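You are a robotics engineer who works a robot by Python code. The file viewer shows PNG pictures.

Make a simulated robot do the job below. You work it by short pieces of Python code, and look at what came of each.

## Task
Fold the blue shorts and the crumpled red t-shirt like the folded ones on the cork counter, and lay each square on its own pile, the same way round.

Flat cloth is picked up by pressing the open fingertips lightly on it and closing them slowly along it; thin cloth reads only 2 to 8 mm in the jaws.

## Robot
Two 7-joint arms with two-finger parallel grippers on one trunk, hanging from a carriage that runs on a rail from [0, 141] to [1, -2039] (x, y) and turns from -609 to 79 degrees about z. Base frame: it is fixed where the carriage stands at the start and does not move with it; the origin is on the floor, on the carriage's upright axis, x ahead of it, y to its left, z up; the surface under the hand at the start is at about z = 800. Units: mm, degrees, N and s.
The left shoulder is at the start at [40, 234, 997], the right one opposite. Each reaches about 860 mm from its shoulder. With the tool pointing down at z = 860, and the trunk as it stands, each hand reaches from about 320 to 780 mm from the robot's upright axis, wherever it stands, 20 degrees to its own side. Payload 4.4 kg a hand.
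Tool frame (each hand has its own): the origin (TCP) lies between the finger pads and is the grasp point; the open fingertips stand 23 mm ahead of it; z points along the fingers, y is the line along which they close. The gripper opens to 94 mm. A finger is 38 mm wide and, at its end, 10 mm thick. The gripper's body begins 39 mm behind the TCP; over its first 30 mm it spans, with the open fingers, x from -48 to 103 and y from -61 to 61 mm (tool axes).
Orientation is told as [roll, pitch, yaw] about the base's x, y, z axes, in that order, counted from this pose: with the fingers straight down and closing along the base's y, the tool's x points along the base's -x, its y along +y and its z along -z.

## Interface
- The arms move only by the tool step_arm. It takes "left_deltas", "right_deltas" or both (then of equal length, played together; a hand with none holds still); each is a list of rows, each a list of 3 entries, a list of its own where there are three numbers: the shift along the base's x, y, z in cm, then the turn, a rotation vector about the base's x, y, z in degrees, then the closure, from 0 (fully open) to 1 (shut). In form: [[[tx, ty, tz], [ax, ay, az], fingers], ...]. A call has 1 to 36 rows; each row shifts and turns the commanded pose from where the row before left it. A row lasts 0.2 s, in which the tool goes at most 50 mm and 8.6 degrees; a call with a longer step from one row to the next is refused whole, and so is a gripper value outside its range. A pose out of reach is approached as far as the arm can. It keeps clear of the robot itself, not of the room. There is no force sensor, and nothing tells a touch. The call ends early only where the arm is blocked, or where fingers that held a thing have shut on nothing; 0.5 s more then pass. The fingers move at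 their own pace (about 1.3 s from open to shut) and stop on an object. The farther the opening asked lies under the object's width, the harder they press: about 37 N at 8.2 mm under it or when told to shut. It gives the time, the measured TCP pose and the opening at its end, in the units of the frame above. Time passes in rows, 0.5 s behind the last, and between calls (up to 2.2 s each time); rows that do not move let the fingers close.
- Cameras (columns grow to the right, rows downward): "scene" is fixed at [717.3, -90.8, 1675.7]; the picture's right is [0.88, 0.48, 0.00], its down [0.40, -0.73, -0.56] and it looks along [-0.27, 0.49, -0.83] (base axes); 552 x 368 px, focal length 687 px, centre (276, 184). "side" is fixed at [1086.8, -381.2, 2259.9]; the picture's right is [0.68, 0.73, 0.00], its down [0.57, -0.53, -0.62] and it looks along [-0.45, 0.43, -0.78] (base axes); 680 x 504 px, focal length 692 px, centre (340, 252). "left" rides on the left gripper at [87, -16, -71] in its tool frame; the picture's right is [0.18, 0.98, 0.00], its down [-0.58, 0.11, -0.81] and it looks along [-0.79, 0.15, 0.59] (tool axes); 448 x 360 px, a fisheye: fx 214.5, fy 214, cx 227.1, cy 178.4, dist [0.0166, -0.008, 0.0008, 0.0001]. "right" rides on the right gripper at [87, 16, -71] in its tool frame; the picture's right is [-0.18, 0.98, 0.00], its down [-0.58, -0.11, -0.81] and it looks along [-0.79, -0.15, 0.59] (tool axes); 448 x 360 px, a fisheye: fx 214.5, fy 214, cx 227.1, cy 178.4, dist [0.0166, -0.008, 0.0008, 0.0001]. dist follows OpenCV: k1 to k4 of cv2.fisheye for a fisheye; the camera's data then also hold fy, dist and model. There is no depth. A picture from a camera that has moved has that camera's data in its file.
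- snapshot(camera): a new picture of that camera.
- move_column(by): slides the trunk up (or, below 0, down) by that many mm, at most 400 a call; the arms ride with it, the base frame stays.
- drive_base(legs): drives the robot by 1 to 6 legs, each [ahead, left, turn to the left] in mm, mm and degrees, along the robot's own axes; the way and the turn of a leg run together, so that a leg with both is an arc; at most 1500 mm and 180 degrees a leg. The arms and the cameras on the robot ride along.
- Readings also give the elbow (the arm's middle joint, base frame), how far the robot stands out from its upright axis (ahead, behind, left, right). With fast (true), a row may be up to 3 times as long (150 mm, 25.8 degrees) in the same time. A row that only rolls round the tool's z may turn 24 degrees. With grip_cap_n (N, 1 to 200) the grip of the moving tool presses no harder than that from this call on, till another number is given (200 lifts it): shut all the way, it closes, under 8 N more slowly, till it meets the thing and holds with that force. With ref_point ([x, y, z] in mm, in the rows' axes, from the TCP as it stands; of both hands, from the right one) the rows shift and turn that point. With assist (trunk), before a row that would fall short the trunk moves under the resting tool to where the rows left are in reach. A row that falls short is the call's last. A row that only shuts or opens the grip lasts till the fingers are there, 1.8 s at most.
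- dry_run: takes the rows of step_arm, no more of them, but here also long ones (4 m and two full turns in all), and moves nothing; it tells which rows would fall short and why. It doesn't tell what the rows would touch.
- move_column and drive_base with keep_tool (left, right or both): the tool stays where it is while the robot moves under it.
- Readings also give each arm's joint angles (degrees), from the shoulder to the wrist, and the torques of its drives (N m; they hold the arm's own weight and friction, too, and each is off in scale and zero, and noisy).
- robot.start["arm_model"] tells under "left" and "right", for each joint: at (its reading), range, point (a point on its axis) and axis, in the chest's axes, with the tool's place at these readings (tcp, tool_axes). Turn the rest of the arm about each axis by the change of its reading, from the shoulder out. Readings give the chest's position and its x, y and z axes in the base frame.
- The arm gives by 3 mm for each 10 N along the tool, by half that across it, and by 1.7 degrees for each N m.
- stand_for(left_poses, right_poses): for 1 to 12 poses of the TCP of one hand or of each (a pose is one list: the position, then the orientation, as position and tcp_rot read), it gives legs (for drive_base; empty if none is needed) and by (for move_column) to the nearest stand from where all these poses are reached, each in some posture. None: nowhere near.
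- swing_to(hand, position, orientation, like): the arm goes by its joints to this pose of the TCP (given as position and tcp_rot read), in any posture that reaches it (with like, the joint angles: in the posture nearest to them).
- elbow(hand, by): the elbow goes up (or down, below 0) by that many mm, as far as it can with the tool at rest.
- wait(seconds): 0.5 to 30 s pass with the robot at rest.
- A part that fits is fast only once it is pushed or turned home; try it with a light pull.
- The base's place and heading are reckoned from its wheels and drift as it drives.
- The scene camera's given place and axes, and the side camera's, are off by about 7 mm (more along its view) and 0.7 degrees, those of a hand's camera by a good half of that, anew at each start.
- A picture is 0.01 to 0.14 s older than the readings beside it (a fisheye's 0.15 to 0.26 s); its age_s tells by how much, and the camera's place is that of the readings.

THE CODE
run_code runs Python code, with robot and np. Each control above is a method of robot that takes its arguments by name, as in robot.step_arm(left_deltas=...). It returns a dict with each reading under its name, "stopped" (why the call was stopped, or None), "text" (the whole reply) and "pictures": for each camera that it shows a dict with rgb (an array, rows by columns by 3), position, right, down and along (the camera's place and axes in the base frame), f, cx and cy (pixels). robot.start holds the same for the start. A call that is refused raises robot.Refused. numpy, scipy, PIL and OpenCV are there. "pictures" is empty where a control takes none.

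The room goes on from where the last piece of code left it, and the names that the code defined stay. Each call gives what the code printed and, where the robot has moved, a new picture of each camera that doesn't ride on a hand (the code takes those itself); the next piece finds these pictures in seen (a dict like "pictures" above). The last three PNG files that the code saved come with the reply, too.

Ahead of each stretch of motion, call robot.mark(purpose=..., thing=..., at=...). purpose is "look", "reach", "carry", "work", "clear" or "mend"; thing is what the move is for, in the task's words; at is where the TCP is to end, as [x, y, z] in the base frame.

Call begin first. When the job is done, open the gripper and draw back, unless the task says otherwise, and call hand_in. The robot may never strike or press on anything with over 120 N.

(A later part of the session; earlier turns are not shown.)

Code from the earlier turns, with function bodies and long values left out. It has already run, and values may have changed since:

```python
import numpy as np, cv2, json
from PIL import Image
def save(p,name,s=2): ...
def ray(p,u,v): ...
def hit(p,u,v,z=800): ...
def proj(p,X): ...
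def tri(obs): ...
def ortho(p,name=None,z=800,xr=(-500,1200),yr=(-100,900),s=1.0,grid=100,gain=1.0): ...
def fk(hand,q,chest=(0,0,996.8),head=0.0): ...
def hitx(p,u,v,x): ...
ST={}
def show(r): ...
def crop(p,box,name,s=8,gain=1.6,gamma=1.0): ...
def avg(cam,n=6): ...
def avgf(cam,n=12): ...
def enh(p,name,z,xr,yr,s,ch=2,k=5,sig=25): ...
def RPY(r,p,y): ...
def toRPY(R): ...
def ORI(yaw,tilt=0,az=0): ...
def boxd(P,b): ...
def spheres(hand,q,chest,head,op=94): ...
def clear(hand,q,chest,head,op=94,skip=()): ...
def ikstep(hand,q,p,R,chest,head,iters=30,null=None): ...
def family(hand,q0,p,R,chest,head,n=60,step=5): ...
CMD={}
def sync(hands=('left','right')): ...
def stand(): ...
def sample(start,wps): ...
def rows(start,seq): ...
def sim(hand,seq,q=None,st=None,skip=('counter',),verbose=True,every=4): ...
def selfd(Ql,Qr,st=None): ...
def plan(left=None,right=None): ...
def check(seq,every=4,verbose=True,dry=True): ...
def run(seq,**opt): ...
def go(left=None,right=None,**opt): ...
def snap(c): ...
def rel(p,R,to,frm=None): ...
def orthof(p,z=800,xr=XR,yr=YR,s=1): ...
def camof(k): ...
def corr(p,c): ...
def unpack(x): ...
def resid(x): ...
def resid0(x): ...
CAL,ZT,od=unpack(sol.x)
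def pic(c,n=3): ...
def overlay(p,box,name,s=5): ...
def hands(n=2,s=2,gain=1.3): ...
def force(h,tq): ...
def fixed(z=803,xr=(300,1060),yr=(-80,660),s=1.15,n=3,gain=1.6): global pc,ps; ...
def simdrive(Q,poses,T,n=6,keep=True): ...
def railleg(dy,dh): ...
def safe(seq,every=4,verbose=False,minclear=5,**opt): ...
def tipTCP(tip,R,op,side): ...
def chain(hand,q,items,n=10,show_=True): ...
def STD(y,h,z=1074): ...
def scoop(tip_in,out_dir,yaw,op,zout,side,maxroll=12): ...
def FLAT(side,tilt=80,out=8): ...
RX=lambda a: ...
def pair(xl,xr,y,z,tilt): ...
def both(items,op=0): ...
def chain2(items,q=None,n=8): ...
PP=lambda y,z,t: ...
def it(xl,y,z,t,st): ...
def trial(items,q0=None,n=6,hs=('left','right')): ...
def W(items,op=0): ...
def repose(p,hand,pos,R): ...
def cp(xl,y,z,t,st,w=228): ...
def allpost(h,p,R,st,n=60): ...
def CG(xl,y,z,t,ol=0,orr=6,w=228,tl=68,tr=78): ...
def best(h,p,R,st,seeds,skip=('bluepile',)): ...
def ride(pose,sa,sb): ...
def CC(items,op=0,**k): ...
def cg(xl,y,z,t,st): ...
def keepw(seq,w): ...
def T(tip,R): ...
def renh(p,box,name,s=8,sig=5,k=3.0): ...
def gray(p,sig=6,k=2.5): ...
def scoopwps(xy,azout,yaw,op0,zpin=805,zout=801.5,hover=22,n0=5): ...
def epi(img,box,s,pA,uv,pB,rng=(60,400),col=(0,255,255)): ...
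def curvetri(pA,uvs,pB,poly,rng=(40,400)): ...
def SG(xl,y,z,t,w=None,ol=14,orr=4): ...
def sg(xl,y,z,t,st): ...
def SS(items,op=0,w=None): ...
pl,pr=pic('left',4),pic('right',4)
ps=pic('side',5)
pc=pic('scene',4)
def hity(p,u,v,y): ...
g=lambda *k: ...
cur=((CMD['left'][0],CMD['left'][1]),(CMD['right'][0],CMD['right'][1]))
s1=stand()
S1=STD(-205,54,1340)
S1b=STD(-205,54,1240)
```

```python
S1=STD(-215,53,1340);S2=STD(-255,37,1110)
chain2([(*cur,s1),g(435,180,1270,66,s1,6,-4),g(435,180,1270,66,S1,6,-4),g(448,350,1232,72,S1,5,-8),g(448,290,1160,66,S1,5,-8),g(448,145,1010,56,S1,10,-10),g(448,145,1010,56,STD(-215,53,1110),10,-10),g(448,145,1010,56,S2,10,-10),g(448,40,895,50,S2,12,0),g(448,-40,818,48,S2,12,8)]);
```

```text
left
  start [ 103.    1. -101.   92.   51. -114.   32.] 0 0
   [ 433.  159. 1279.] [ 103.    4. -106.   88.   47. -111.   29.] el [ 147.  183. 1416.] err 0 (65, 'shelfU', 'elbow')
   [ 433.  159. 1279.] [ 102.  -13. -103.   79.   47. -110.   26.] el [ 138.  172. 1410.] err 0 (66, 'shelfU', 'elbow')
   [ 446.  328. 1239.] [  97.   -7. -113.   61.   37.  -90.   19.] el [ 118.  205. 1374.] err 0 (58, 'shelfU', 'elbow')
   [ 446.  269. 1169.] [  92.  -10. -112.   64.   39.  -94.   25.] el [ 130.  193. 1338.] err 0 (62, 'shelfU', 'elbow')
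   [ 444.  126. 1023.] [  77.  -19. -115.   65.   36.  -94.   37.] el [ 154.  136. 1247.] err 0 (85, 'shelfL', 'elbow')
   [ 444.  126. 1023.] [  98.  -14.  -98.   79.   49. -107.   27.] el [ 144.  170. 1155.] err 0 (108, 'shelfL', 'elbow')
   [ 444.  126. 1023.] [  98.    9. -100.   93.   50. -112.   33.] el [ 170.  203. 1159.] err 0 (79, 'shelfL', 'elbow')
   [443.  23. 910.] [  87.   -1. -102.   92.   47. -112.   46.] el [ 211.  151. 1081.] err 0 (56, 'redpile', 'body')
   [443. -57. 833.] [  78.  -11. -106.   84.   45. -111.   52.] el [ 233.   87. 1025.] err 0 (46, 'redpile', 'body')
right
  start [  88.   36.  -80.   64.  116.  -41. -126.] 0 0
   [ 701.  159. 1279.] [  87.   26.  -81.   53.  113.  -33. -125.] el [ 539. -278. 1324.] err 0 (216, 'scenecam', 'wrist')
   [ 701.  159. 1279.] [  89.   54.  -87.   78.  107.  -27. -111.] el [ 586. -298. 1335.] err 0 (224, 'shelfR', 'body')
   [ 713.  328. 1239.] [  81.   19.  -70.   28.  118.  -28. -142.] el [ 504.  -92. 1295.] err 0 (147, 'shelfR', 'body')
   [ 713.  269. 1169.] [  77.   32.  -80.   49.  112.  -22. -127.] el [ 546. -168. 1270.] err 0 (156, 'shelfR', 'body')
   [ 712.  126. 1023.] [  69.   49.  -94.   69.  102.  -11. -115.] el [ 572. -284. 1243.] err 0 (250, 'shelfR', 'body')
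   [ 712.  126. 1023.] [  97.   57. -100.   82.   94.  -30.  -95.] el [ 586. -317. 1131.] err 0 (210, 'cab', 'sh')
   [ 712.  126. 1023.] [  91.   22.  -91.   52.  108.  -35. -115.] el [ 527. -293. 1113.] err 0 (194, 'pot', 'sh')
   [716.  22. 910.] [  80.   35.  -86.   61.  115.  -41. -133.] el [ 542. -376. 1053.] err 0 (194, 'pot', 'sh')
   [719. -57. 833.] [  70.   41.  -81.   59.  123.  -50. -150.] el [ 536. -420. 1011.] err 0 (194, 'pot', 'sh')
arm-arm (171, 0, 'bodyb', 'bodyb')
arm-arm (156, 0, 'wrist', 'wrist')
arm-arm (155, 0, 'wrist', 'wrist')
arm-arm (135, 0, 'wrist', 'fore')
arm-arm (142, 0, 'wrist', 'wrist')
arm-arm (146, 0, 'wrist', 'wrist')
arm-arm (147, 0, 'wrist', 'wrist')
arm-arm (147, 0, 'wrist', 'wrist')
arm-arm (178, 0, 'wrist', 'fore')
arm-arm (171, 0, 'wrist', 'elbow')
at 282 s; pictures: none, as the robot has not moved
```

```python
r=safe(SS([(4,438,180,1270,66,6,-4)]),minclear=40)
if r:
    r=show(robot.drive_base(legs=[railleg(48,11)],keep_tool='both'));sync()
    seq=SS([(6,450,318,1240,72,5,-8),(1,451,350,1228,72,5,-8),(2,452,305,1178,68,5,-8),(8,453,145,1010,56,10,-10)])
    r=safe(seq,minclear=30,verbose=True)
    if r: fixed(803,(330,880),(0,480),1.5,3)
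```

```text
left worst ((67, 'shelfU', 'elbow'), 3)
right worst ((219, 'scenecam', 'wrist'), 0)
arm-arm (157, 3, 'wrist', 'wrist')
every row is in reach
t 283.3 stopped None
left [ 435.2  158.9 1278.7] [65.8 -1.4 -6.1] open 2.7 q [ 110.    1. -115.   87.   57. -104.   34.] elbow [150.0, 163.0, 1456.0]
right [ 703.4  158.7 1278.6] [-66.1   0.8 176.1] open 2.6 q [  86.   26.  -80.   52.  114.  -34. -126.] elbow [539.0, -277.0, 1323.0]
base [-3.4, -265.1, 42.2] chest [0.6, -262.9, 1339.5]
left off cmd [-0.4 -0.2 -0.6] torq [20.45, 3.18, 7.12, -2.67, -1.0, -0.61, 0.02]
right off cmd [-1.  -0.3 -0.7] torq [25.03, -0.14, 6.48, 0.46, 0.26, 0.95, 0.03]
t 285.8 stopped None
left [ 436.9  157.4 1278.7] [66.1 -1.6 -6.1] open 2.7 q [ 109.  -15. -111.   78.   57. -103.   31.] elbow [141.0, 151.0, 1444.0]
right [ 705.   156.7 1279.2] [-66.    1.  176.2] open 2.6 q [  88.   54.  -86.   77.  107.  -28. -112.] elbow [586.0, -299.0, 1333.0]
base [4.8, -217.4, 53.1] chest [0.2, -216.1, 1339.0]
  left 3 [ 444.  241. 1261.] [ 106.  -12. -117.   71.   51.  -96.   27.] el [ 133.  171. 1426.] err 0 0 [(67, 'shelfU', 'elbow'), (134, 'shelfL', 'elbow')]
  left 7 [ 450.  311. 1213.] [ 100.  -11. -122.   61.   47.  -86.   25.] el [ 131.  185. 1384.] err 0 0 [(73, 'shelfU', 'elbow'), (100, 'shelfL', 'elbow')]
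  left 11 [ 450.  213. 1112.] [  91.  -16. -122.   65.   47.  -91.   35.] el [ 153.  159. 1331.] err 0 0 [(111, 'shelfL', 'elbow'), (122, 'shelfU', 'elbow')]
  left 15 [ 449.  134. 1031.] [  83.  -22. -123.   64.   46.  -90.   41.] el [ 167.  125. 1278.] err 0 0 [(146, 'shelfL', 'elbow'), (164, 'redpile', 'body')]
  left 16 [ 449.  126. 1023.] [  81.  -22. -123.   64.   45.  -89.   41.] el [ 167.  123. 1271.] err 0 0 [(148, 'shelfL', 'elbow'), (157, 'redpile', 'body')]
left worst ((63, 'shelfU', 'elbow'), 5)
  right 3 [ 712.  240. 1261.] [  85.   41.  -83.   61.  109.  -23. -117.] el [ 570. -214. 1314.] err 0 0 [(174, 'shelfR', 'body'), (229, 'brk2b', 'fing')]
  right 7 [ 717.  311. 1213.] [  79.   23.  -72.   34.  116.  -27. -138.] el [ 517. -114. 1281.] err 0 0 [(175, 'shelfR', 'body'), (191, 'brk2b', 'body')]
  right 11 [ 717.  213. 1112.] [  72.   40.  -83.   59.  108.  -17. -123.] el [ 562. -223. 1250.] err 0 0 [(301, 'shelfR', 'body'), (321, 'brk2b', 'body')]
  right 15 [ 717.  134. 1031.] [  67.   49.  -89.   67.  105.  -13. -120.] el [ 570. -281. 1235.] err 0 0 [(304, 'redpile', 'body'), (359, 'scenecam', 'elbow')]
  right 16 [ 717.  126. 1023.] [  68.   49.  -91.   67.  104.  -13. -118.] el [ 571. -284. 1237.] err 0 0 [(300, 'redpile', 'body'), (357, 'scenecam', 'elbow')]
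right worst ((150, 'shelfR', 'body'), 6)
arm-arm (130, 6, 'wrist', 'fore')
every row is in reach
t 290.4 stopped None
left [ 448.1  125.9 1022.3] [56.3 -4.1 -9.2] open 2.7 q [  77.  -20. -116.   64.   37.  -93.   37.] elbow [157.0, 131.0, 1248.0]
right [ 716.2  126.3 1022.3] [-56.2   3.9 171.1] open 2.6 q [  67.   49.  -90.   68.  103.  -13. -118.] elbow [570.0, -284.0, 1235.0]
base [4.7, -217.3, 53.1] chest [-0.0, -216.0, 1338.5]
left off cmd [-1.  -0.3 -0.4] torq [18.81, -2.21, 6.35, -0.73, -0.66, -0.45, -0.02]
right off cmd [-0.9  0.1 -0.4] torq [19.39, 4.63, 7.42, -0.51, 0.08, 0.69, 0.04]
at 293 s; pictures: scene, side, o1.png
```

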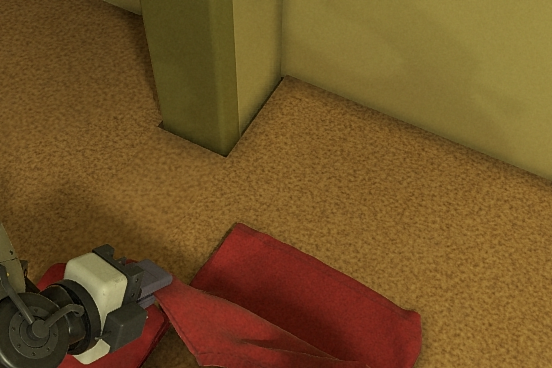

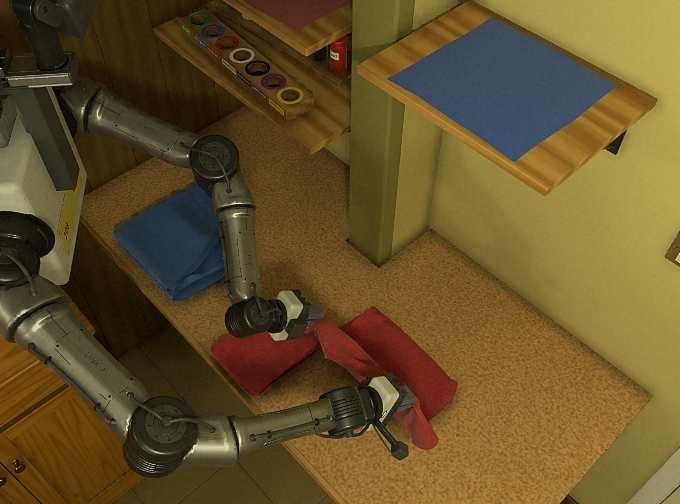

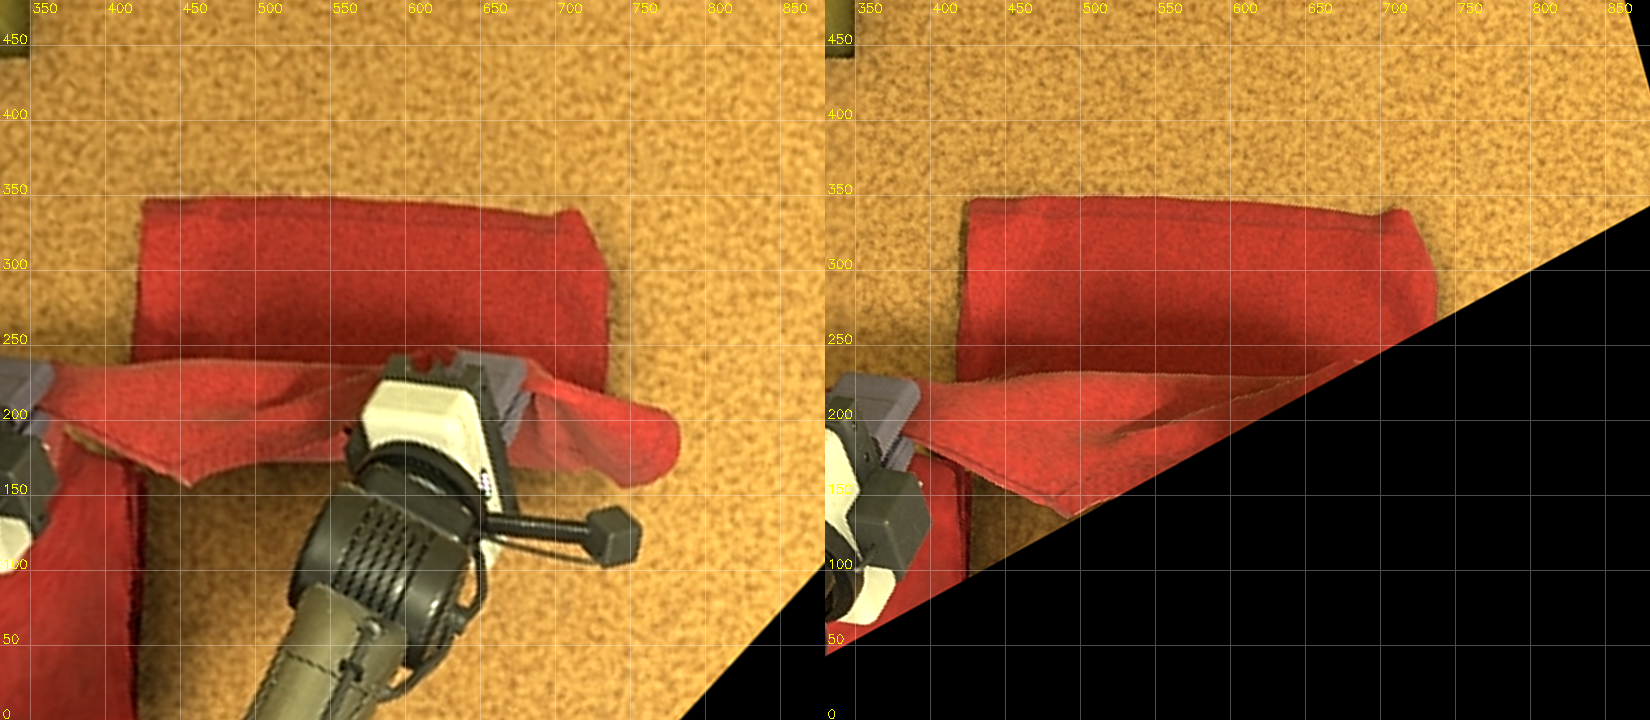

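```python
r=show(robot.move_column(by=-228,keep_tool='both'))
r=show(robot.drive_base(legs=[railleg(-40,-16)],keep_tool='both'));sync()
r=safe(SS([(6,454,40,900,50,12,0),(5,454,-42,818,48,12,8)]),minclear=20,verbose=True)
if r: fixed(803,(280,900),(-120,400),1.3,3);hands(2)
```

```text
t 296.8 stopped None
left [ 448.4  126.9 1023.8] [56.2 -4.1 -9.2] open 2.7 q [  98.  -14.  -99.   78.   49. -106.   27.] elbow [145.0, 166.0, 1157.9]
right [ 716.2  126.7 1023.4] [-56.2   3.9 171. ] open 2.6 q [ 94.  56. -97.  81.  95. -31. -97.] elbow [587.0, -316.0, 1127.0]
base [4.7, -217.3, 53.1] chest [-0.1, -215.8, 1113.5]
t 300.3 stopped None
left [ 448.6  127.5 1022.8] [56.4 -4.2 -9.2] open 2.7 q [  99.    9. -101.   92.   50. -111.   33.] elbow [171.0, 200.0, 1162.0]
right [ 716.4  128.6 1022.5] [-56.4   4.  170.7] open 2.6 q [  90.   22.  -89.   51.  106.  -36. -116.] elbow [527.0, -288.0, 1109.0]
base [0.2, -260.4, 37.2] chest [0.8, -255.4, 1110.3]
  left 3 [449.  61. 954.] [  92.    2. -101.   92.   49. -111.   41.] el [ 199.  170. 1116.] err 0 0 [(94, 'redpile', 'body'), (118, 'shelfL', 'elbow')]
  left 7 [449. -16. 876.] [  83.   -7. -104.   88.   47. -111.   49.] el [ 226.  118. 1060.] err 0 0 [(50, 'redpile', 'body'), (150, 'bluepile', 'elbow')]
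  left 10 [449. -59. 833.] [  78.  -12. -106.   83.   45. -110.   52.] el [ 235.   81. 1029.] err 0 0 [(56, 'redpile', 'body'), (130, 'bluepile', 'elbow')]
left worst ((48, 'redpile', 'cam'), 8)
  right 3 [720.  61. 954.] [  83.   31.  -86.   58.  111.  -40. -126.] el [ 541. -345. 1072.] err 0 0 [(195, 'pot', 'sh'), (203, 'cab', 'sh')]
  right 7 [724. -16. 876.] [  74.   38.  -82.   60.  118.  -45. -141.] el [ 541. -400. 1030.] err 0 0 [(195, 'pot', 'sh'), (203, 'cab', 'sh')]
  right 10 [725. -59. 833.] [  69.   40.  -79.   58.  123.  -51. -151.] el [ 536. -418. 1008.] err 0 0 [(195, 'pot', 'sh'), (203, 'cab', 'sh')]
right worst ((195, 'pot', 'sh'), 0)
arm-arm (153, 0, 'wrist', 'wrist')
every row is in reach
t 303.7 stopped None
left [449.3 -58.5 833.6] [ 48.7  -6.2 -10.2] open 2.7 q [  87.  -16. -116.   83.   58. -102.   58.] elbow [248.0, 67.0, 1079.0]
right [725.6 -58.8 833.3] [ -48.4   -4.1 -173.4] open 2.6 q [  69.   40.  -79.   58.  122.  -51. -151.] elbow [536.0, -419.0, 1007.0]
base [0.2, -260.4, 37.1] chest [0.7, -255.3, 1110.5]
left off cmd [0.  0.2 0.5] torq [17.75, -0.15, 7.18, -0.26, -0.54, -0.4, -0.01]
right off cmd [0.4 0.1 0. ] torq [21.64, 3.76, 6.67, 0.44, 0.43, 0.37, 0.04]
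at 304 s; pictures: scene, side, o1.png, hands.png
```

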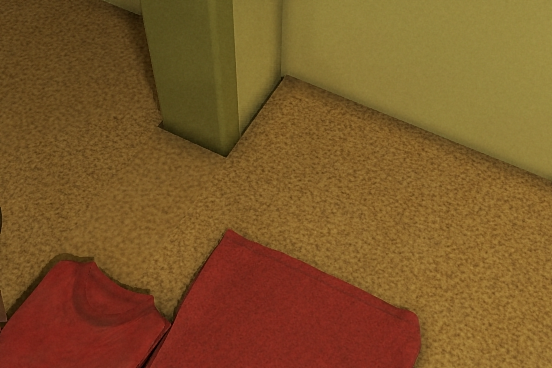

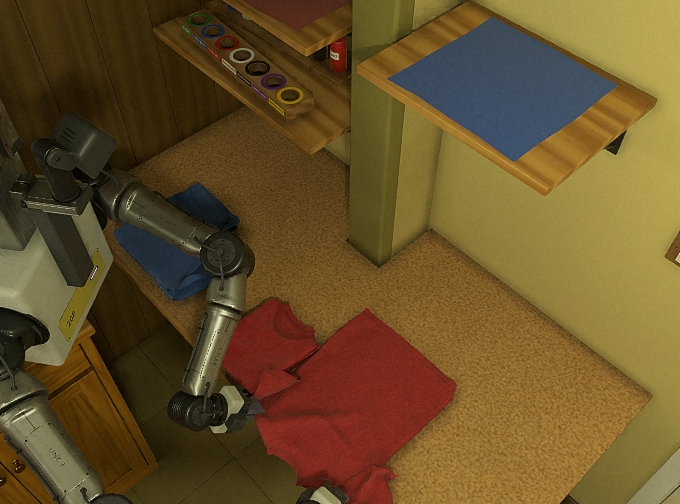

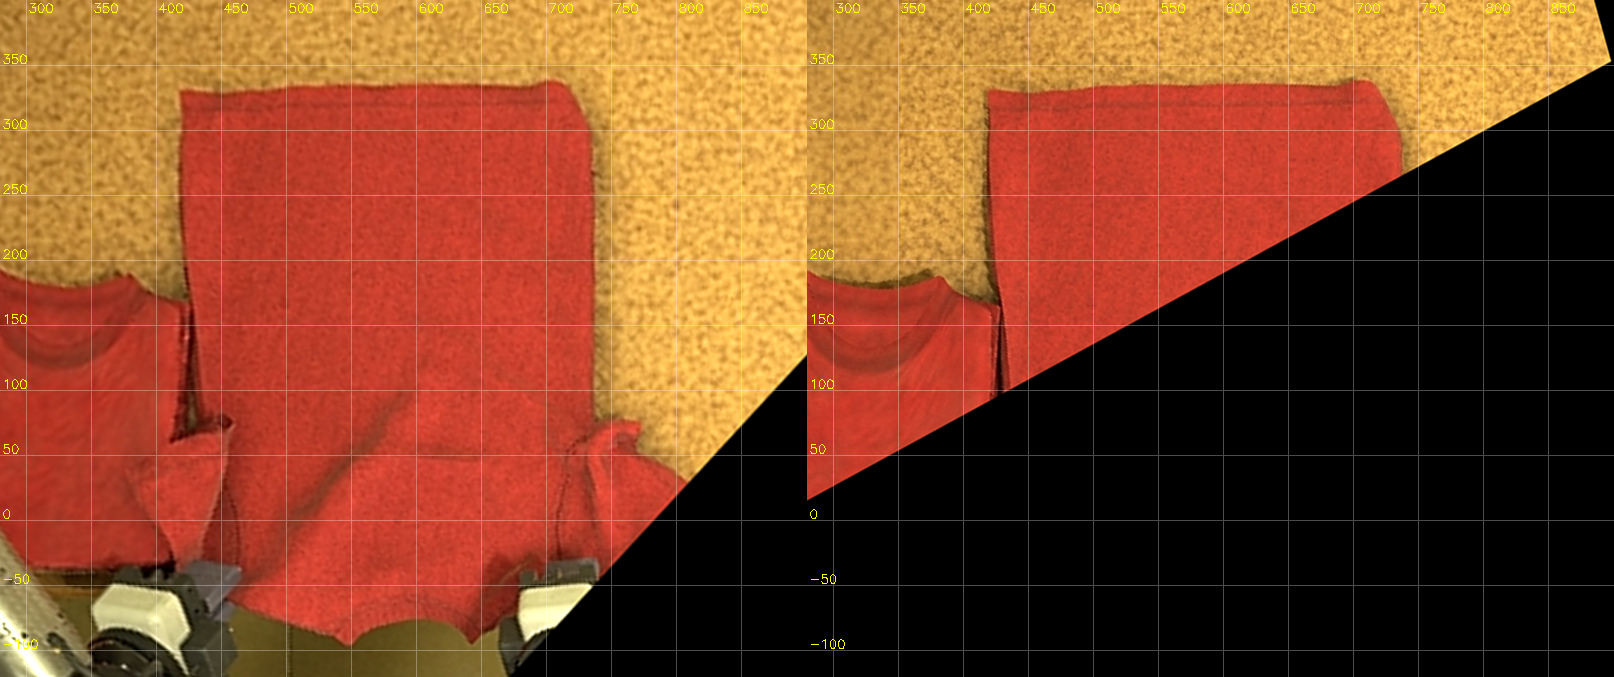

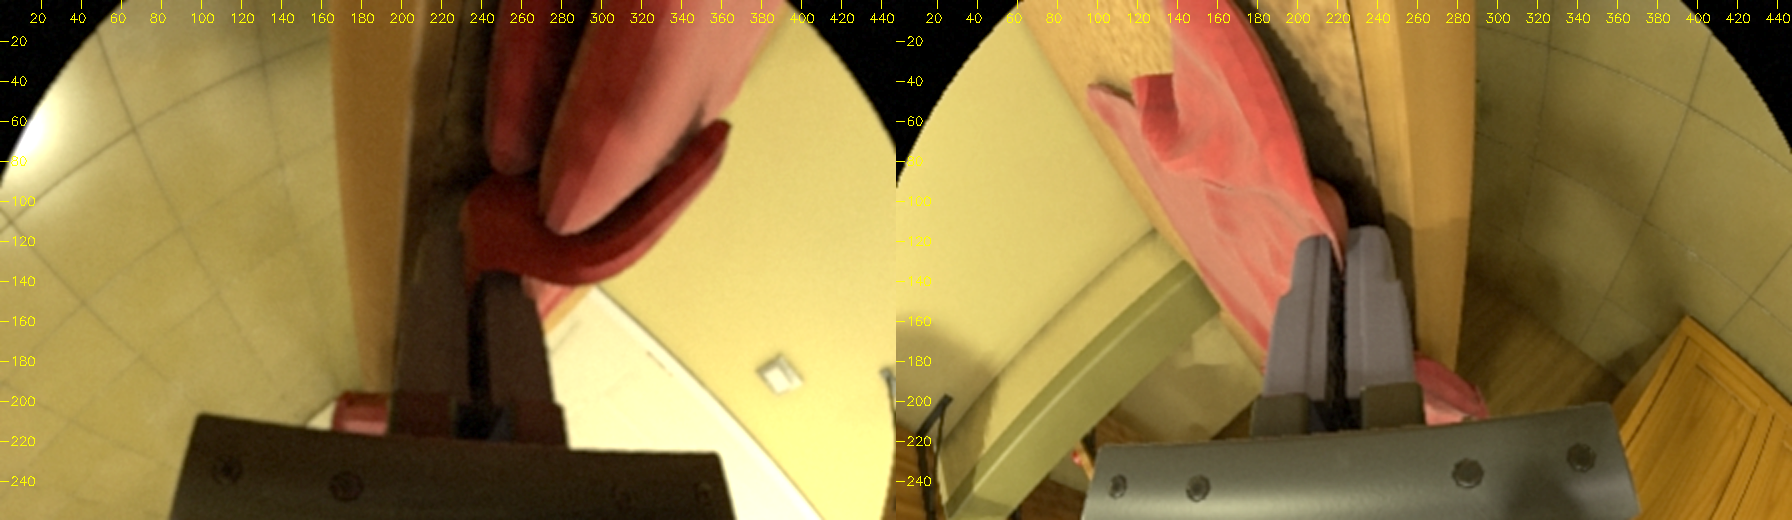

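```python
pc=pic('scene',6);ps=pic('side',8)
p0=corr(dict(robot.start['pictures']['scene']),CAL['scene'])
a=ortho(p0,None,837,(230,470),(40,210),3.5,20,2.0);b=ortho(pc,None,837,(230,470),(40,210),3.5,20,2.0);Image.fromarray(np.hstack([a,b])).save('o2.png')
crop(ps,(200,290,470,504),'c2.png',s=5,gain=1.8);
```

```text
at 304 s; pictures: o2.png, c2.png
```

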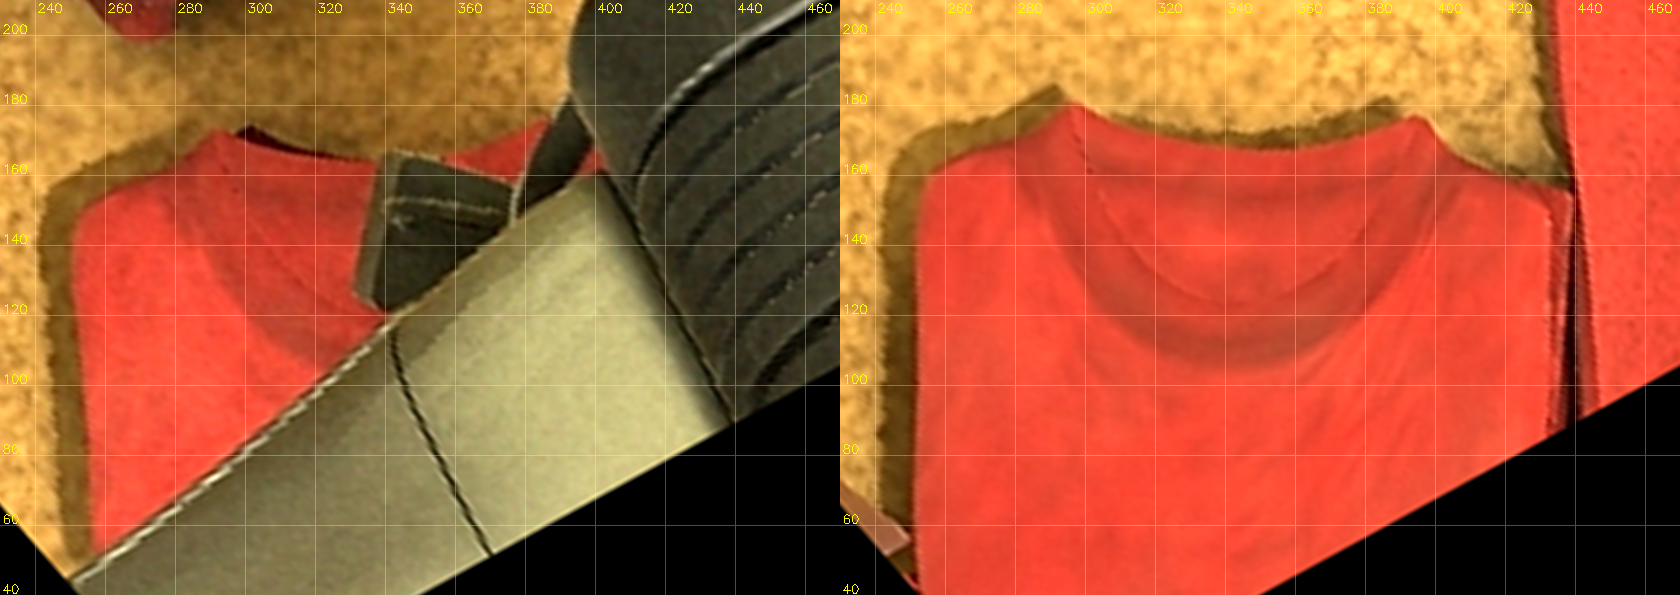

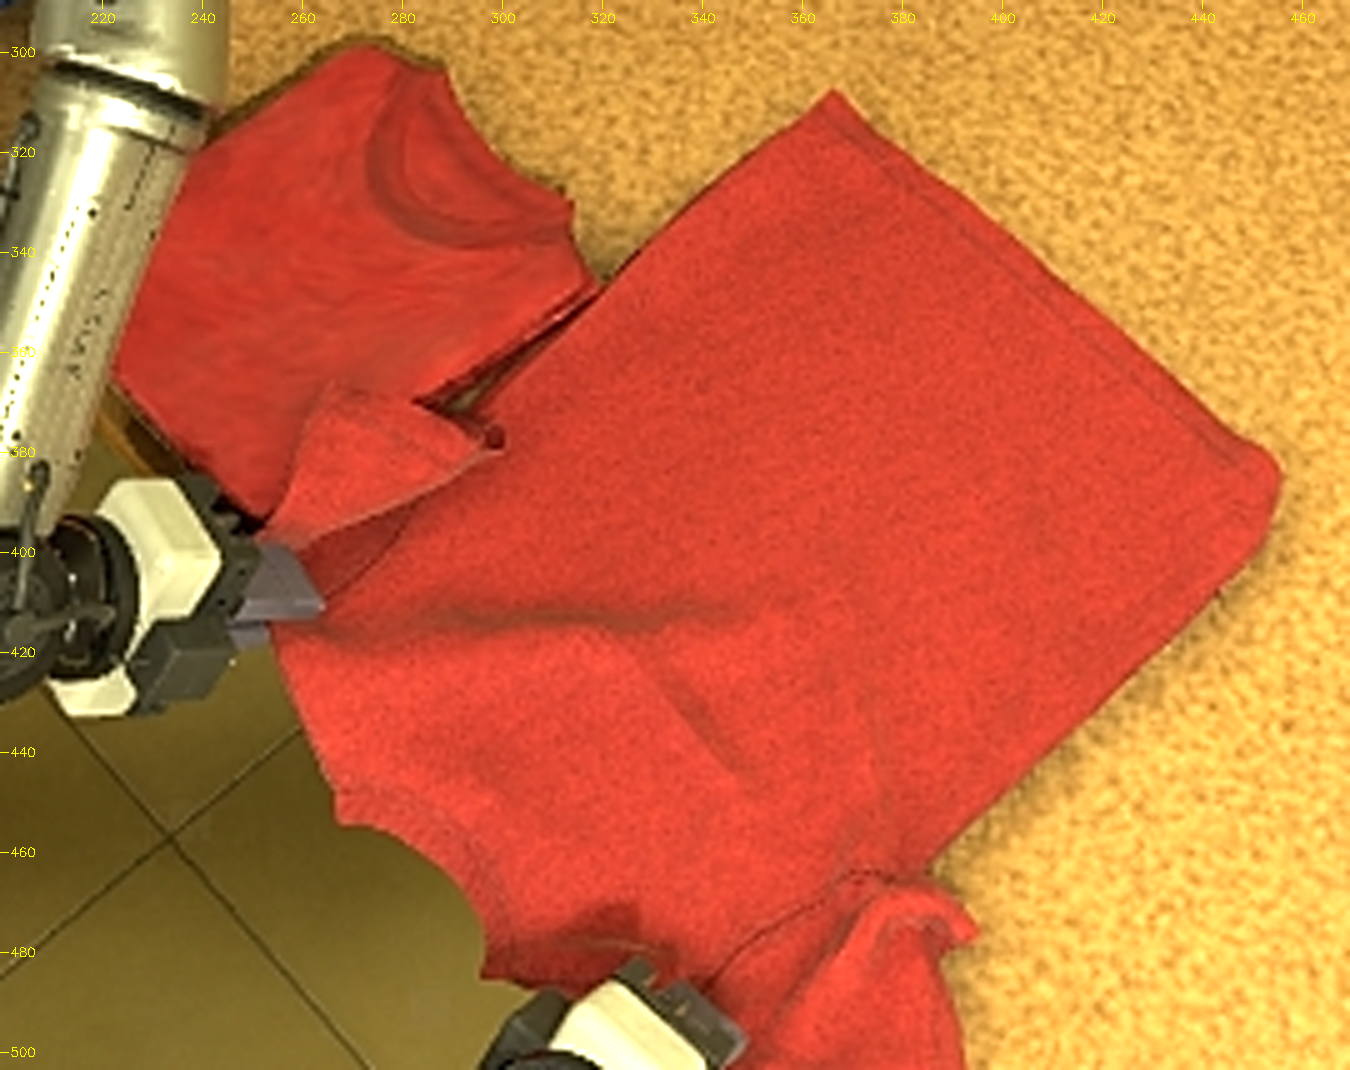

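```python
def tipof(h): return CMD[h][0]+CMD[h][1][:,2]*23
tl,tr=tipof('left'),tipof('right');Rl,Rr=CMD['left'][1],CMD['right'][1]
tl2=tl+[3,0,-3];tr2=tr+[8,-6,-4]
robot.mark(purpose='clear',thing='red t-shirt',at=[590,-100,900])
seq=plan(left=[(3,T(tl2,Rl),Rl,0),(2,T(tl2+[1,3,6],Rl),Rl,20),(1,None,None,22),(4,T(tl2+[3,-34,6],Rl),Rl,26),(5,T(tl2+[-5,-45,75],Rl),ORI(15,35,-110),40)],
         right=[(3,T(tr2,Rr),Rr,0),(2,T(tr2+[0,3,6],Rr),Rr,20),(1,None,None,22),(4,T(tr2+[0,-32,6],Rr),Rr,26),(5,T(tr2+[20,-40,75],Rr),ORI(180,35,-100),40)])
r=safe(seq,minclear=15)
if r:
    fixed(803,(280,900),(-120,400),1.3,4);pl,pr=hands(3)
    s1=stand()
    for yaw in(90,-90):
        chain('right',ST['right_joint angles'],[(CMD['right'][0],CMD['right'][1],s1),([800,-10,880],ORI(yaw,20,-140),s1)])
        chain('left',ST['left_joint angles'],[(CMD['left'][0],CMD['left'][1],s1),([400,30,900],ORI(yaw,10,-160),s1)])
```

```text
left worst ((54, 'redpile', 'body'), 2)
right worst ((195, 'pot', 'sh'), 0)
arm-arm (156, 9, 'wrist', 'elbow')
every row is in reach
t 312.7 stopped None
left [ 447.8 -103.5  905. ] [ 30.  -19.2   9.7] open 40.5 q [  88.  -13. -100.   88.   63. -104.   77.] elbow [244.0, 81.0, 1096.0]
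right [ 752.5 -104.1  904.3] [-34.3   5.7 178.2] open 40.1 q [  83.   48.  -90.   70.  102.  -51. -126.] elbow [546.0, -458.0, 1076.0]
base [0.2, -260.4, 37.1] chest [0.7, -255.5, 1110.5]
left off cmd [ 0.5  0.2 -0.1] torq [18.21, -0.45, 7.89, -0.01, -0.47, -0.36, 0.01]
right off cmd [-0.7  0.8  0. ] torq [20.83, 1.81, 7.57, -0.66, 0.19, 0.63, 0.01]
  start [  83.   48.  -90.   70.  102.  -51. -126.] 0 0
   [800 -10 880] [ 85.  17. -99.  26.  94. -62. -43.] el [ 513. -258. 1076.] err 0 (195, 'pot', 'sh')
  start [  88.  -13. -100.   88.   64. -104.   78.] 0 0
   [400  30 900] [ 73.  16. -78. 102.  66. -96. 134.] el [ 127.  230. 1011.] err 0 (72, 'bluepile', 'elbow')
  start [  83.   48.  -90.   70.  102.  -51. -126.] 0 0
   [800 -10 880] [  98.   27. -126.   66.   84.  -44. -172.] el [ 538. -329. 1142.] err 53 (195, 'pot', 'sh')
  start [  88.  -13. -100.   88.   64. -104.   78.] 0 0
   [400  30 900] [  95.   16. -104.  102.   82.  -73.  -39.] el [ 140.  236. 1135.] err 0 (51, 'shelfL', 'elbow')
at 313 s; pictures: scene, side, o1.png, hands.png
```

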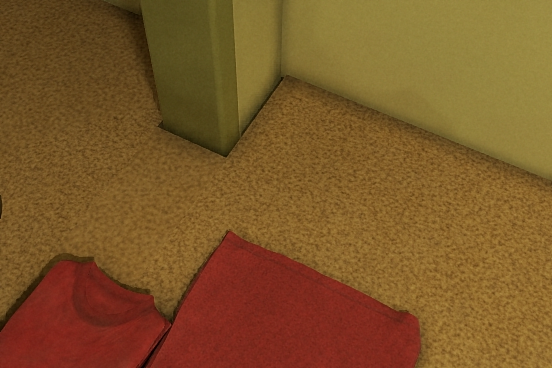

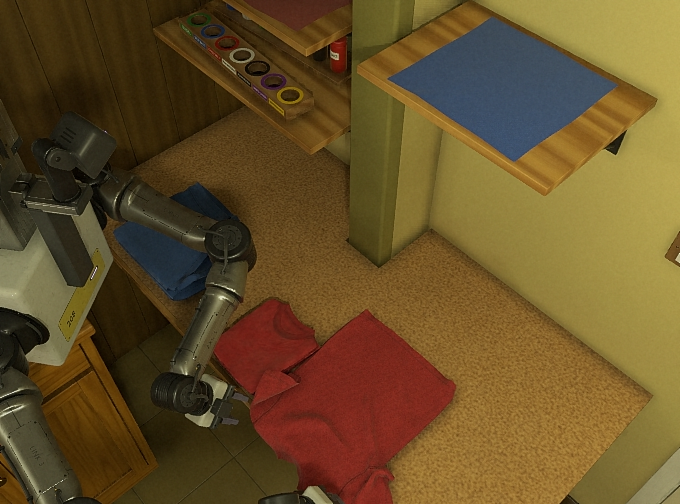

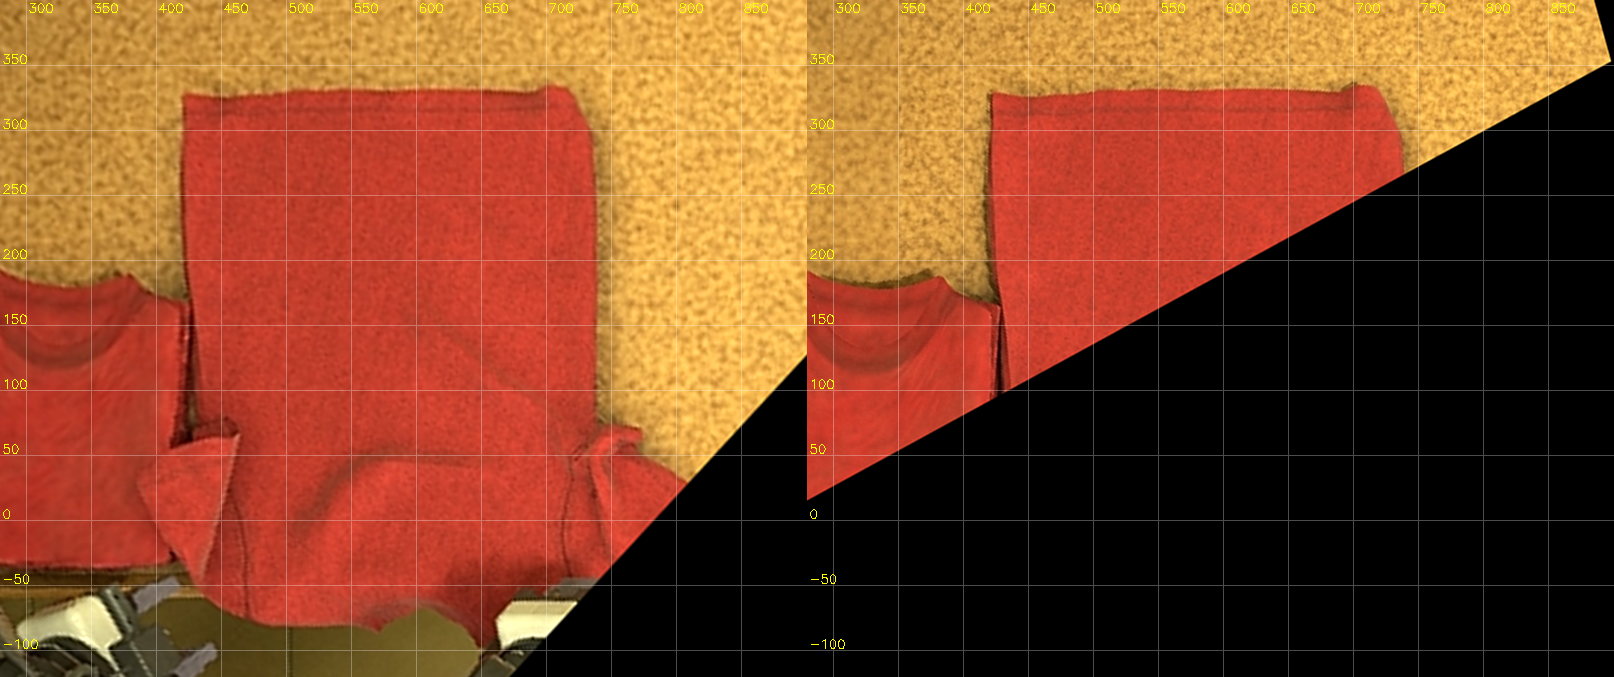

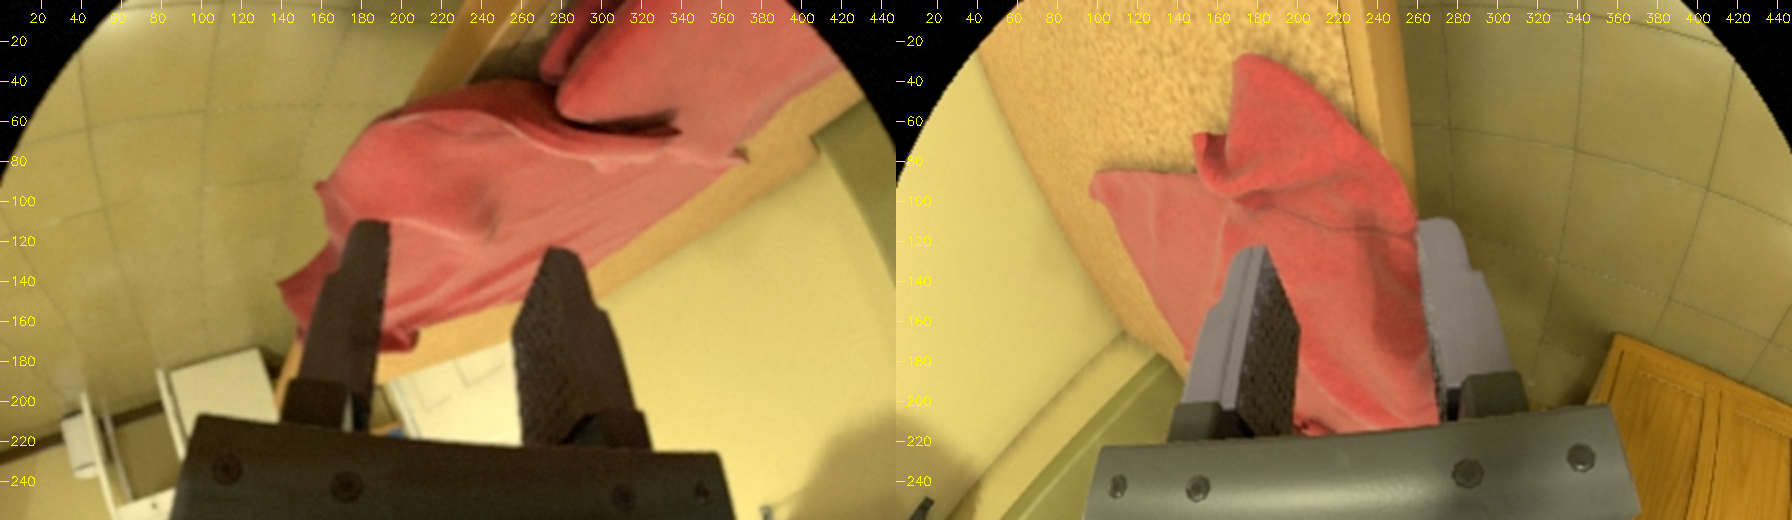

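```python
pl,pr=pic('left',6),pic('right',6);ps=pic('side',10)
ortho(pr,'o2.png',806,(640,880),(-110,130),4,20,1.2)
a=crop(pl,(140,20,390,150),None,s=5,gain=1.3);Image.fromarray(a).save('c.png')
crop(ps,(235,355,335,455),'c2.png',s=9,gain=1.8);
```

```text
at 313 s; pictures: o2.png, c.png, c2.png
```

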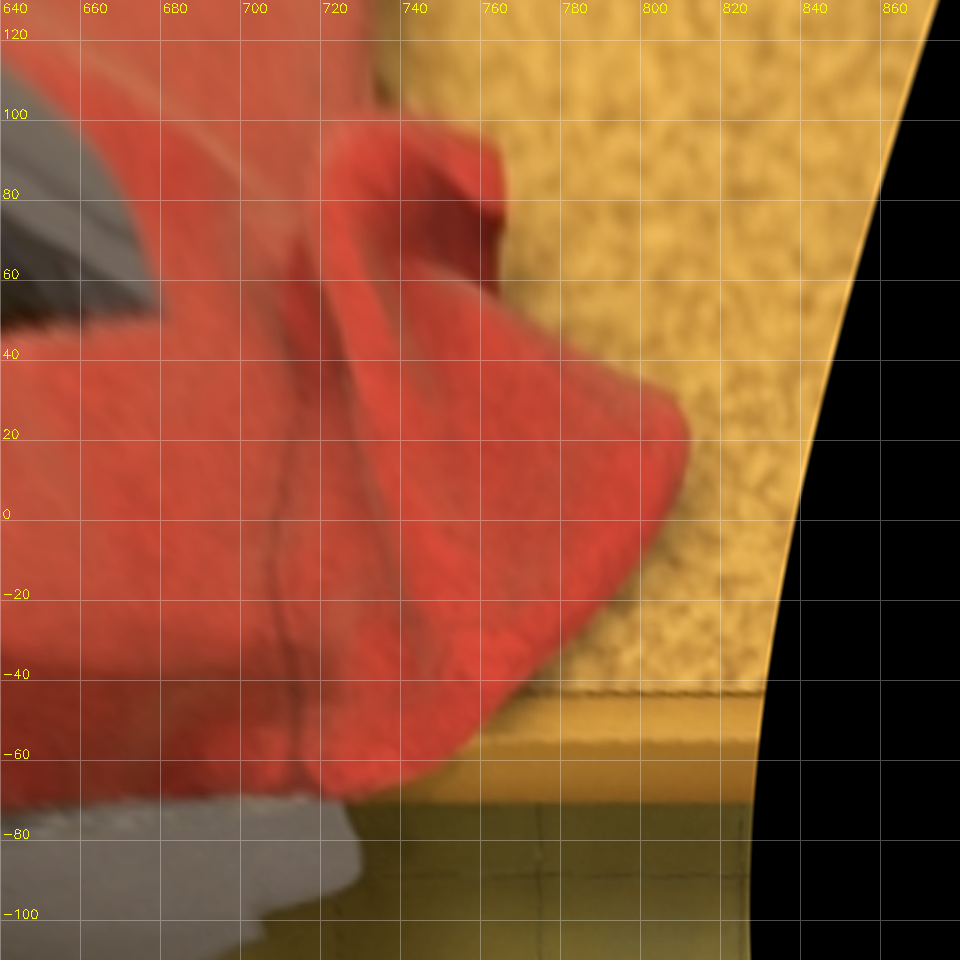

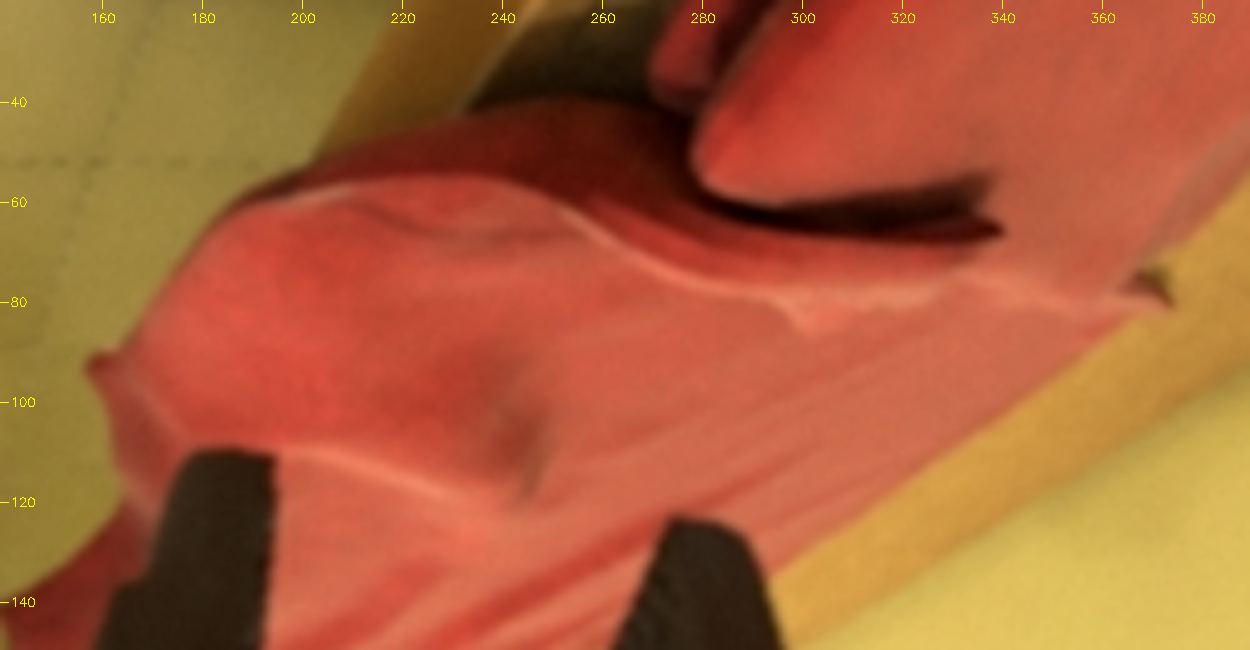

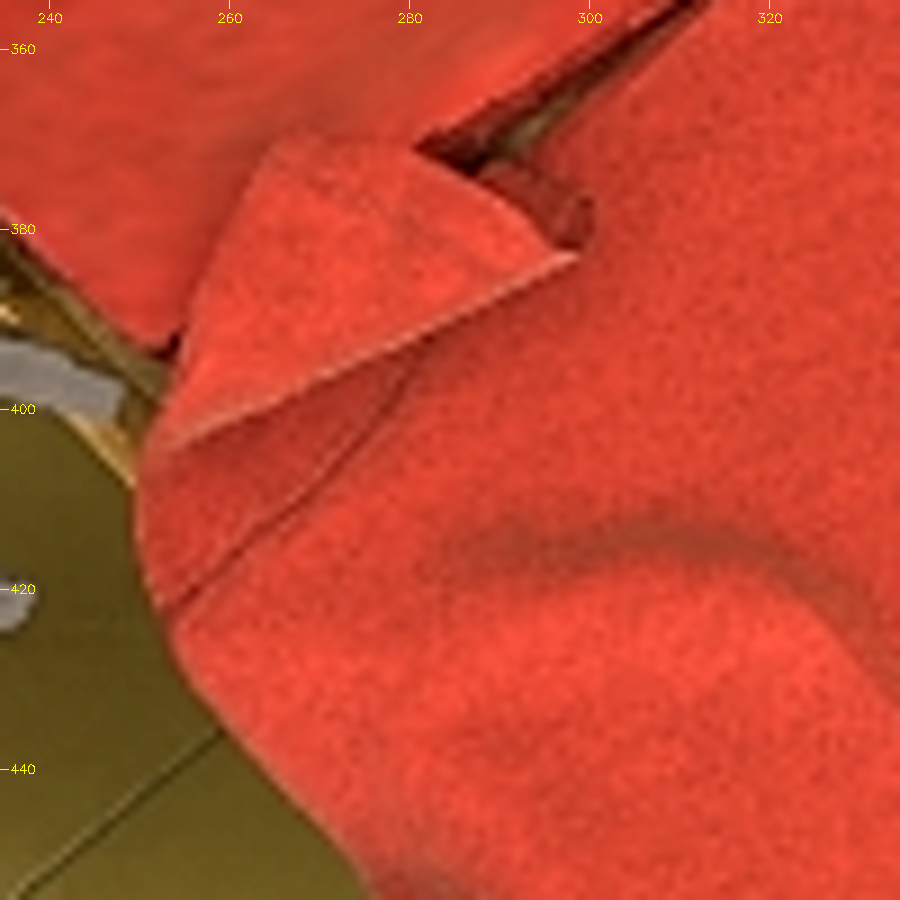

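```python
s1=stand();Sa=STD(-140,48,s1[0][2]);Sb=STD(-25,58,s1[0][2])
Lp=(np.array([270,45,935.]),ORI(10,12,-140));Rp=(np.array([790,12,885.]),ORI(90,3,-90))
Rnow=ride((Lp,Rp),Sa,s1)[1];La=ride((Lp,Rp),s1,Sa)[0];Lb=ride((Lp,Rp),s1,Sb)[0]
cur=((CMD['left'][0],CMD['left'][1]),(CMD['right'][0],CMD['right'][1]));V=ORI(90)
chain2([(*cur,s1),(Lp,Rnow,s1),(La,Rp,Sa),(La,([790,12,826],V),Sa),(La,([680,0,935],V),Sa),(La,([560,0,835],ORI(90,20,180)),Sa),(La,([415,30,870],V),Sa),(La,([617,0,835],ORI(90,15,0)),Sa),(Lb,([720,315,880],V),Sb),(Lb,([720,315,826],V),Sb),(Lb,([435,315,826],V),Sb)]);
```

```text
left
  start [  88.  -13. -100.   88.   64. -104.   78.] 0 0
   [270.  45. 935.] [ 86.  31. -89. 129.  75. -93.  70.] el [  57.  291. 1090.] err 0 (20, 'shelfL', 'elbow')
   [208. 205. 935.] [ 86.  31. -89. 129.  75. -93.  70.] el [ -47.  408. 1090.] err 0 (5, 'shelfL', 'elbow')
   [208. 205. 935.] [ 86.  31. -89. 129.  75. -93.  70.] el [ -47.  408. 1090.] err 0 (5, 'shelfL', 'elbow')
   [208. 205. 935.] [ 86.  31. -89. 129.  75. -93.  70.] el [ -47.  408. 1090.] err 0 (5, 'shelfL', 'elbow')
   [208. 205. 935.] [ 86.  31. -89. 129.  75. -93.  70.] el [ -47.  408. 1090.] err 0 (5, 'shelfL', 'elbow')
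   [208. 205. 935.] [ 86.  31. -89. 129.  75. -93.  70.] el [ -47.  408. 1090.] err 0 (5, 'shelfL', 'elbow')
   [208. 205. 935.] [ 86.  31. -89. 129.  75. -93.  70.] el [ -47.  408. 1090.] err 0 (5, 'shelfL', 'elbow')
   [145. 351. 935.] [ 86.  31. -89. 129.  75. -93.  70.] el [-141.  506. 1090.] err 0 (5, 'shelfL', 'elbow')
   [145. 351. 935.] [ 86.  31. -89. 129.  75. -93.  70.] el [-141.  506. 1090.] err 0 (5, 'shelfL', 'elbow')
   [145. 351. 935.] [ 86.  31. -89. 129.  75. -93.  70.] el [-141.  506. 1090.] err 0 (5, 'shelfL', 'elbow')
right
  start [  83.   48.  -90.   70.  102.  -51. -126.] 0 0
   [ 805. -254.  885.] [  90.   48. -103.   54.   99.  -77.  -37.] el [ 548. -458. 1102.] err 0 (195, 'pot', 'sh')
   [790.  12. 885.] [  90.   48. -103.   54.   99.  -77.  -37.] el [ 576. -237. 1102.] err 0 (203, 'cab', 'sh')
   [790  12 826] [  84.   44. -104.   49.   99.  -74.  -38.] el [ 571. -216. 1074.] err 0 (209, 'cab', 'sh')
   [680   0 935] [  98.   59. -105.   88.   95.  -83.  -14.] el [ 574. -307. 1135.] err 0 (209, 'cab', 'sh')
   [560   0 835] [  91.   57. -113.  117.   61.  -77.   25.] el [ 576. -297. 1104.] err 0 (49, 'redpile', 'body')
   [415  30 870] [  91.   49. -106.  126.   82.  -77.   36.] el [ 576. -244. 1107.] err 0 (41, 'redpile', 'body')
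   [617   0 835] [  86.   58. -104.   89.  103.  -76.  -14.] el [ 575. -301. 1088.] err 0 (68, 'redpile', 'body')
   [720 315 880] [  89.   39. -103.   49.   99.  -79.  -23.] el [ 565.   33. 1099.] err 0 (160, 'redpile', 'body')
   [720 315 826] [  84.   37. -103.   45.   99.  -75.  -25.] el [ 559.   43. 1070.] err 0 (190, 'redpile', 'elbow')
   [435 315 826] [  89.   39. -109.  101.   85.  -71.   31.] el [ 564.   34. 1095.] err 0 (54, 'redpile', 'cam')
arm-arm (161, 0, 'wrist', 'upper')
arm-arm (203, 0, 'sh', 'sh')
arm-arm (203, 0, 'sh', 'sh')
arm-arm (203, 0, 'sh', 'sh')
arm-arm (203, 0, 'sh', 'sh')
arm-arm (203, 0, 'sh', 'sh')
arm-arm (140, 0, 'body', 'body')
arm-arm (203, 0, 'sh', 'sh')
arm-arm (203, 0, 'sh', 'sh')
arm-arm (203, 0, 'sh', 'sh')
arm-arm (178, 0, 'body', 'wrist')
at 313 s; pictures: none, as the robot has not moved
```

```python
robot.mark(purpose='reach',thing='red t-shirt',at=[790,12,885])
Lp=(np.array([290,30,935.]),ORI(10,12,-140))
r=safe(plan(left=[(12,*Lp,40)],right=[(12,*Rnow,50)]),minclear=25)
if r:
    r=show(robot.elbow(hand='left',by=-95));sync()
    c=clear('left',ST['left_joint angles'],*Sa,40,('counter',))[:2];print(c)
    if c[0][0]>35:
        r=show(robot.drive_base(legs=[railleg(115,11)]));sync()
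        pr=pic('right',5);ortho(pr,'o2.png',808,(680,880),(-90,110),4,20,1.2);crop(pr,(0,0,448,260),'c.png',s=2,gain=1.2)
```

```text
left worst ((29, 'shelfL', 'elbow'), 11)
right worst ((195, 'pot', 'sh'), 0)
arm-arm (174, 0, 'wrist', 'upper')
every row is in reach
Traceback (most recent call last):
  File "code139", line 3, in <module>
    r=safe(plan(left=[(12,*Lp,40)],right=[(12,*Rnow,50)]),minclear=25)
  File "code33", line 15, in safe
    return run(seq,**opt)
  File "code10", line 60, in run
    r=robot.step_arm(**kw,**opt)
Refused: row 1 steps farther than a row can; nothing moved
at 313 s; pictures: scene, side
```

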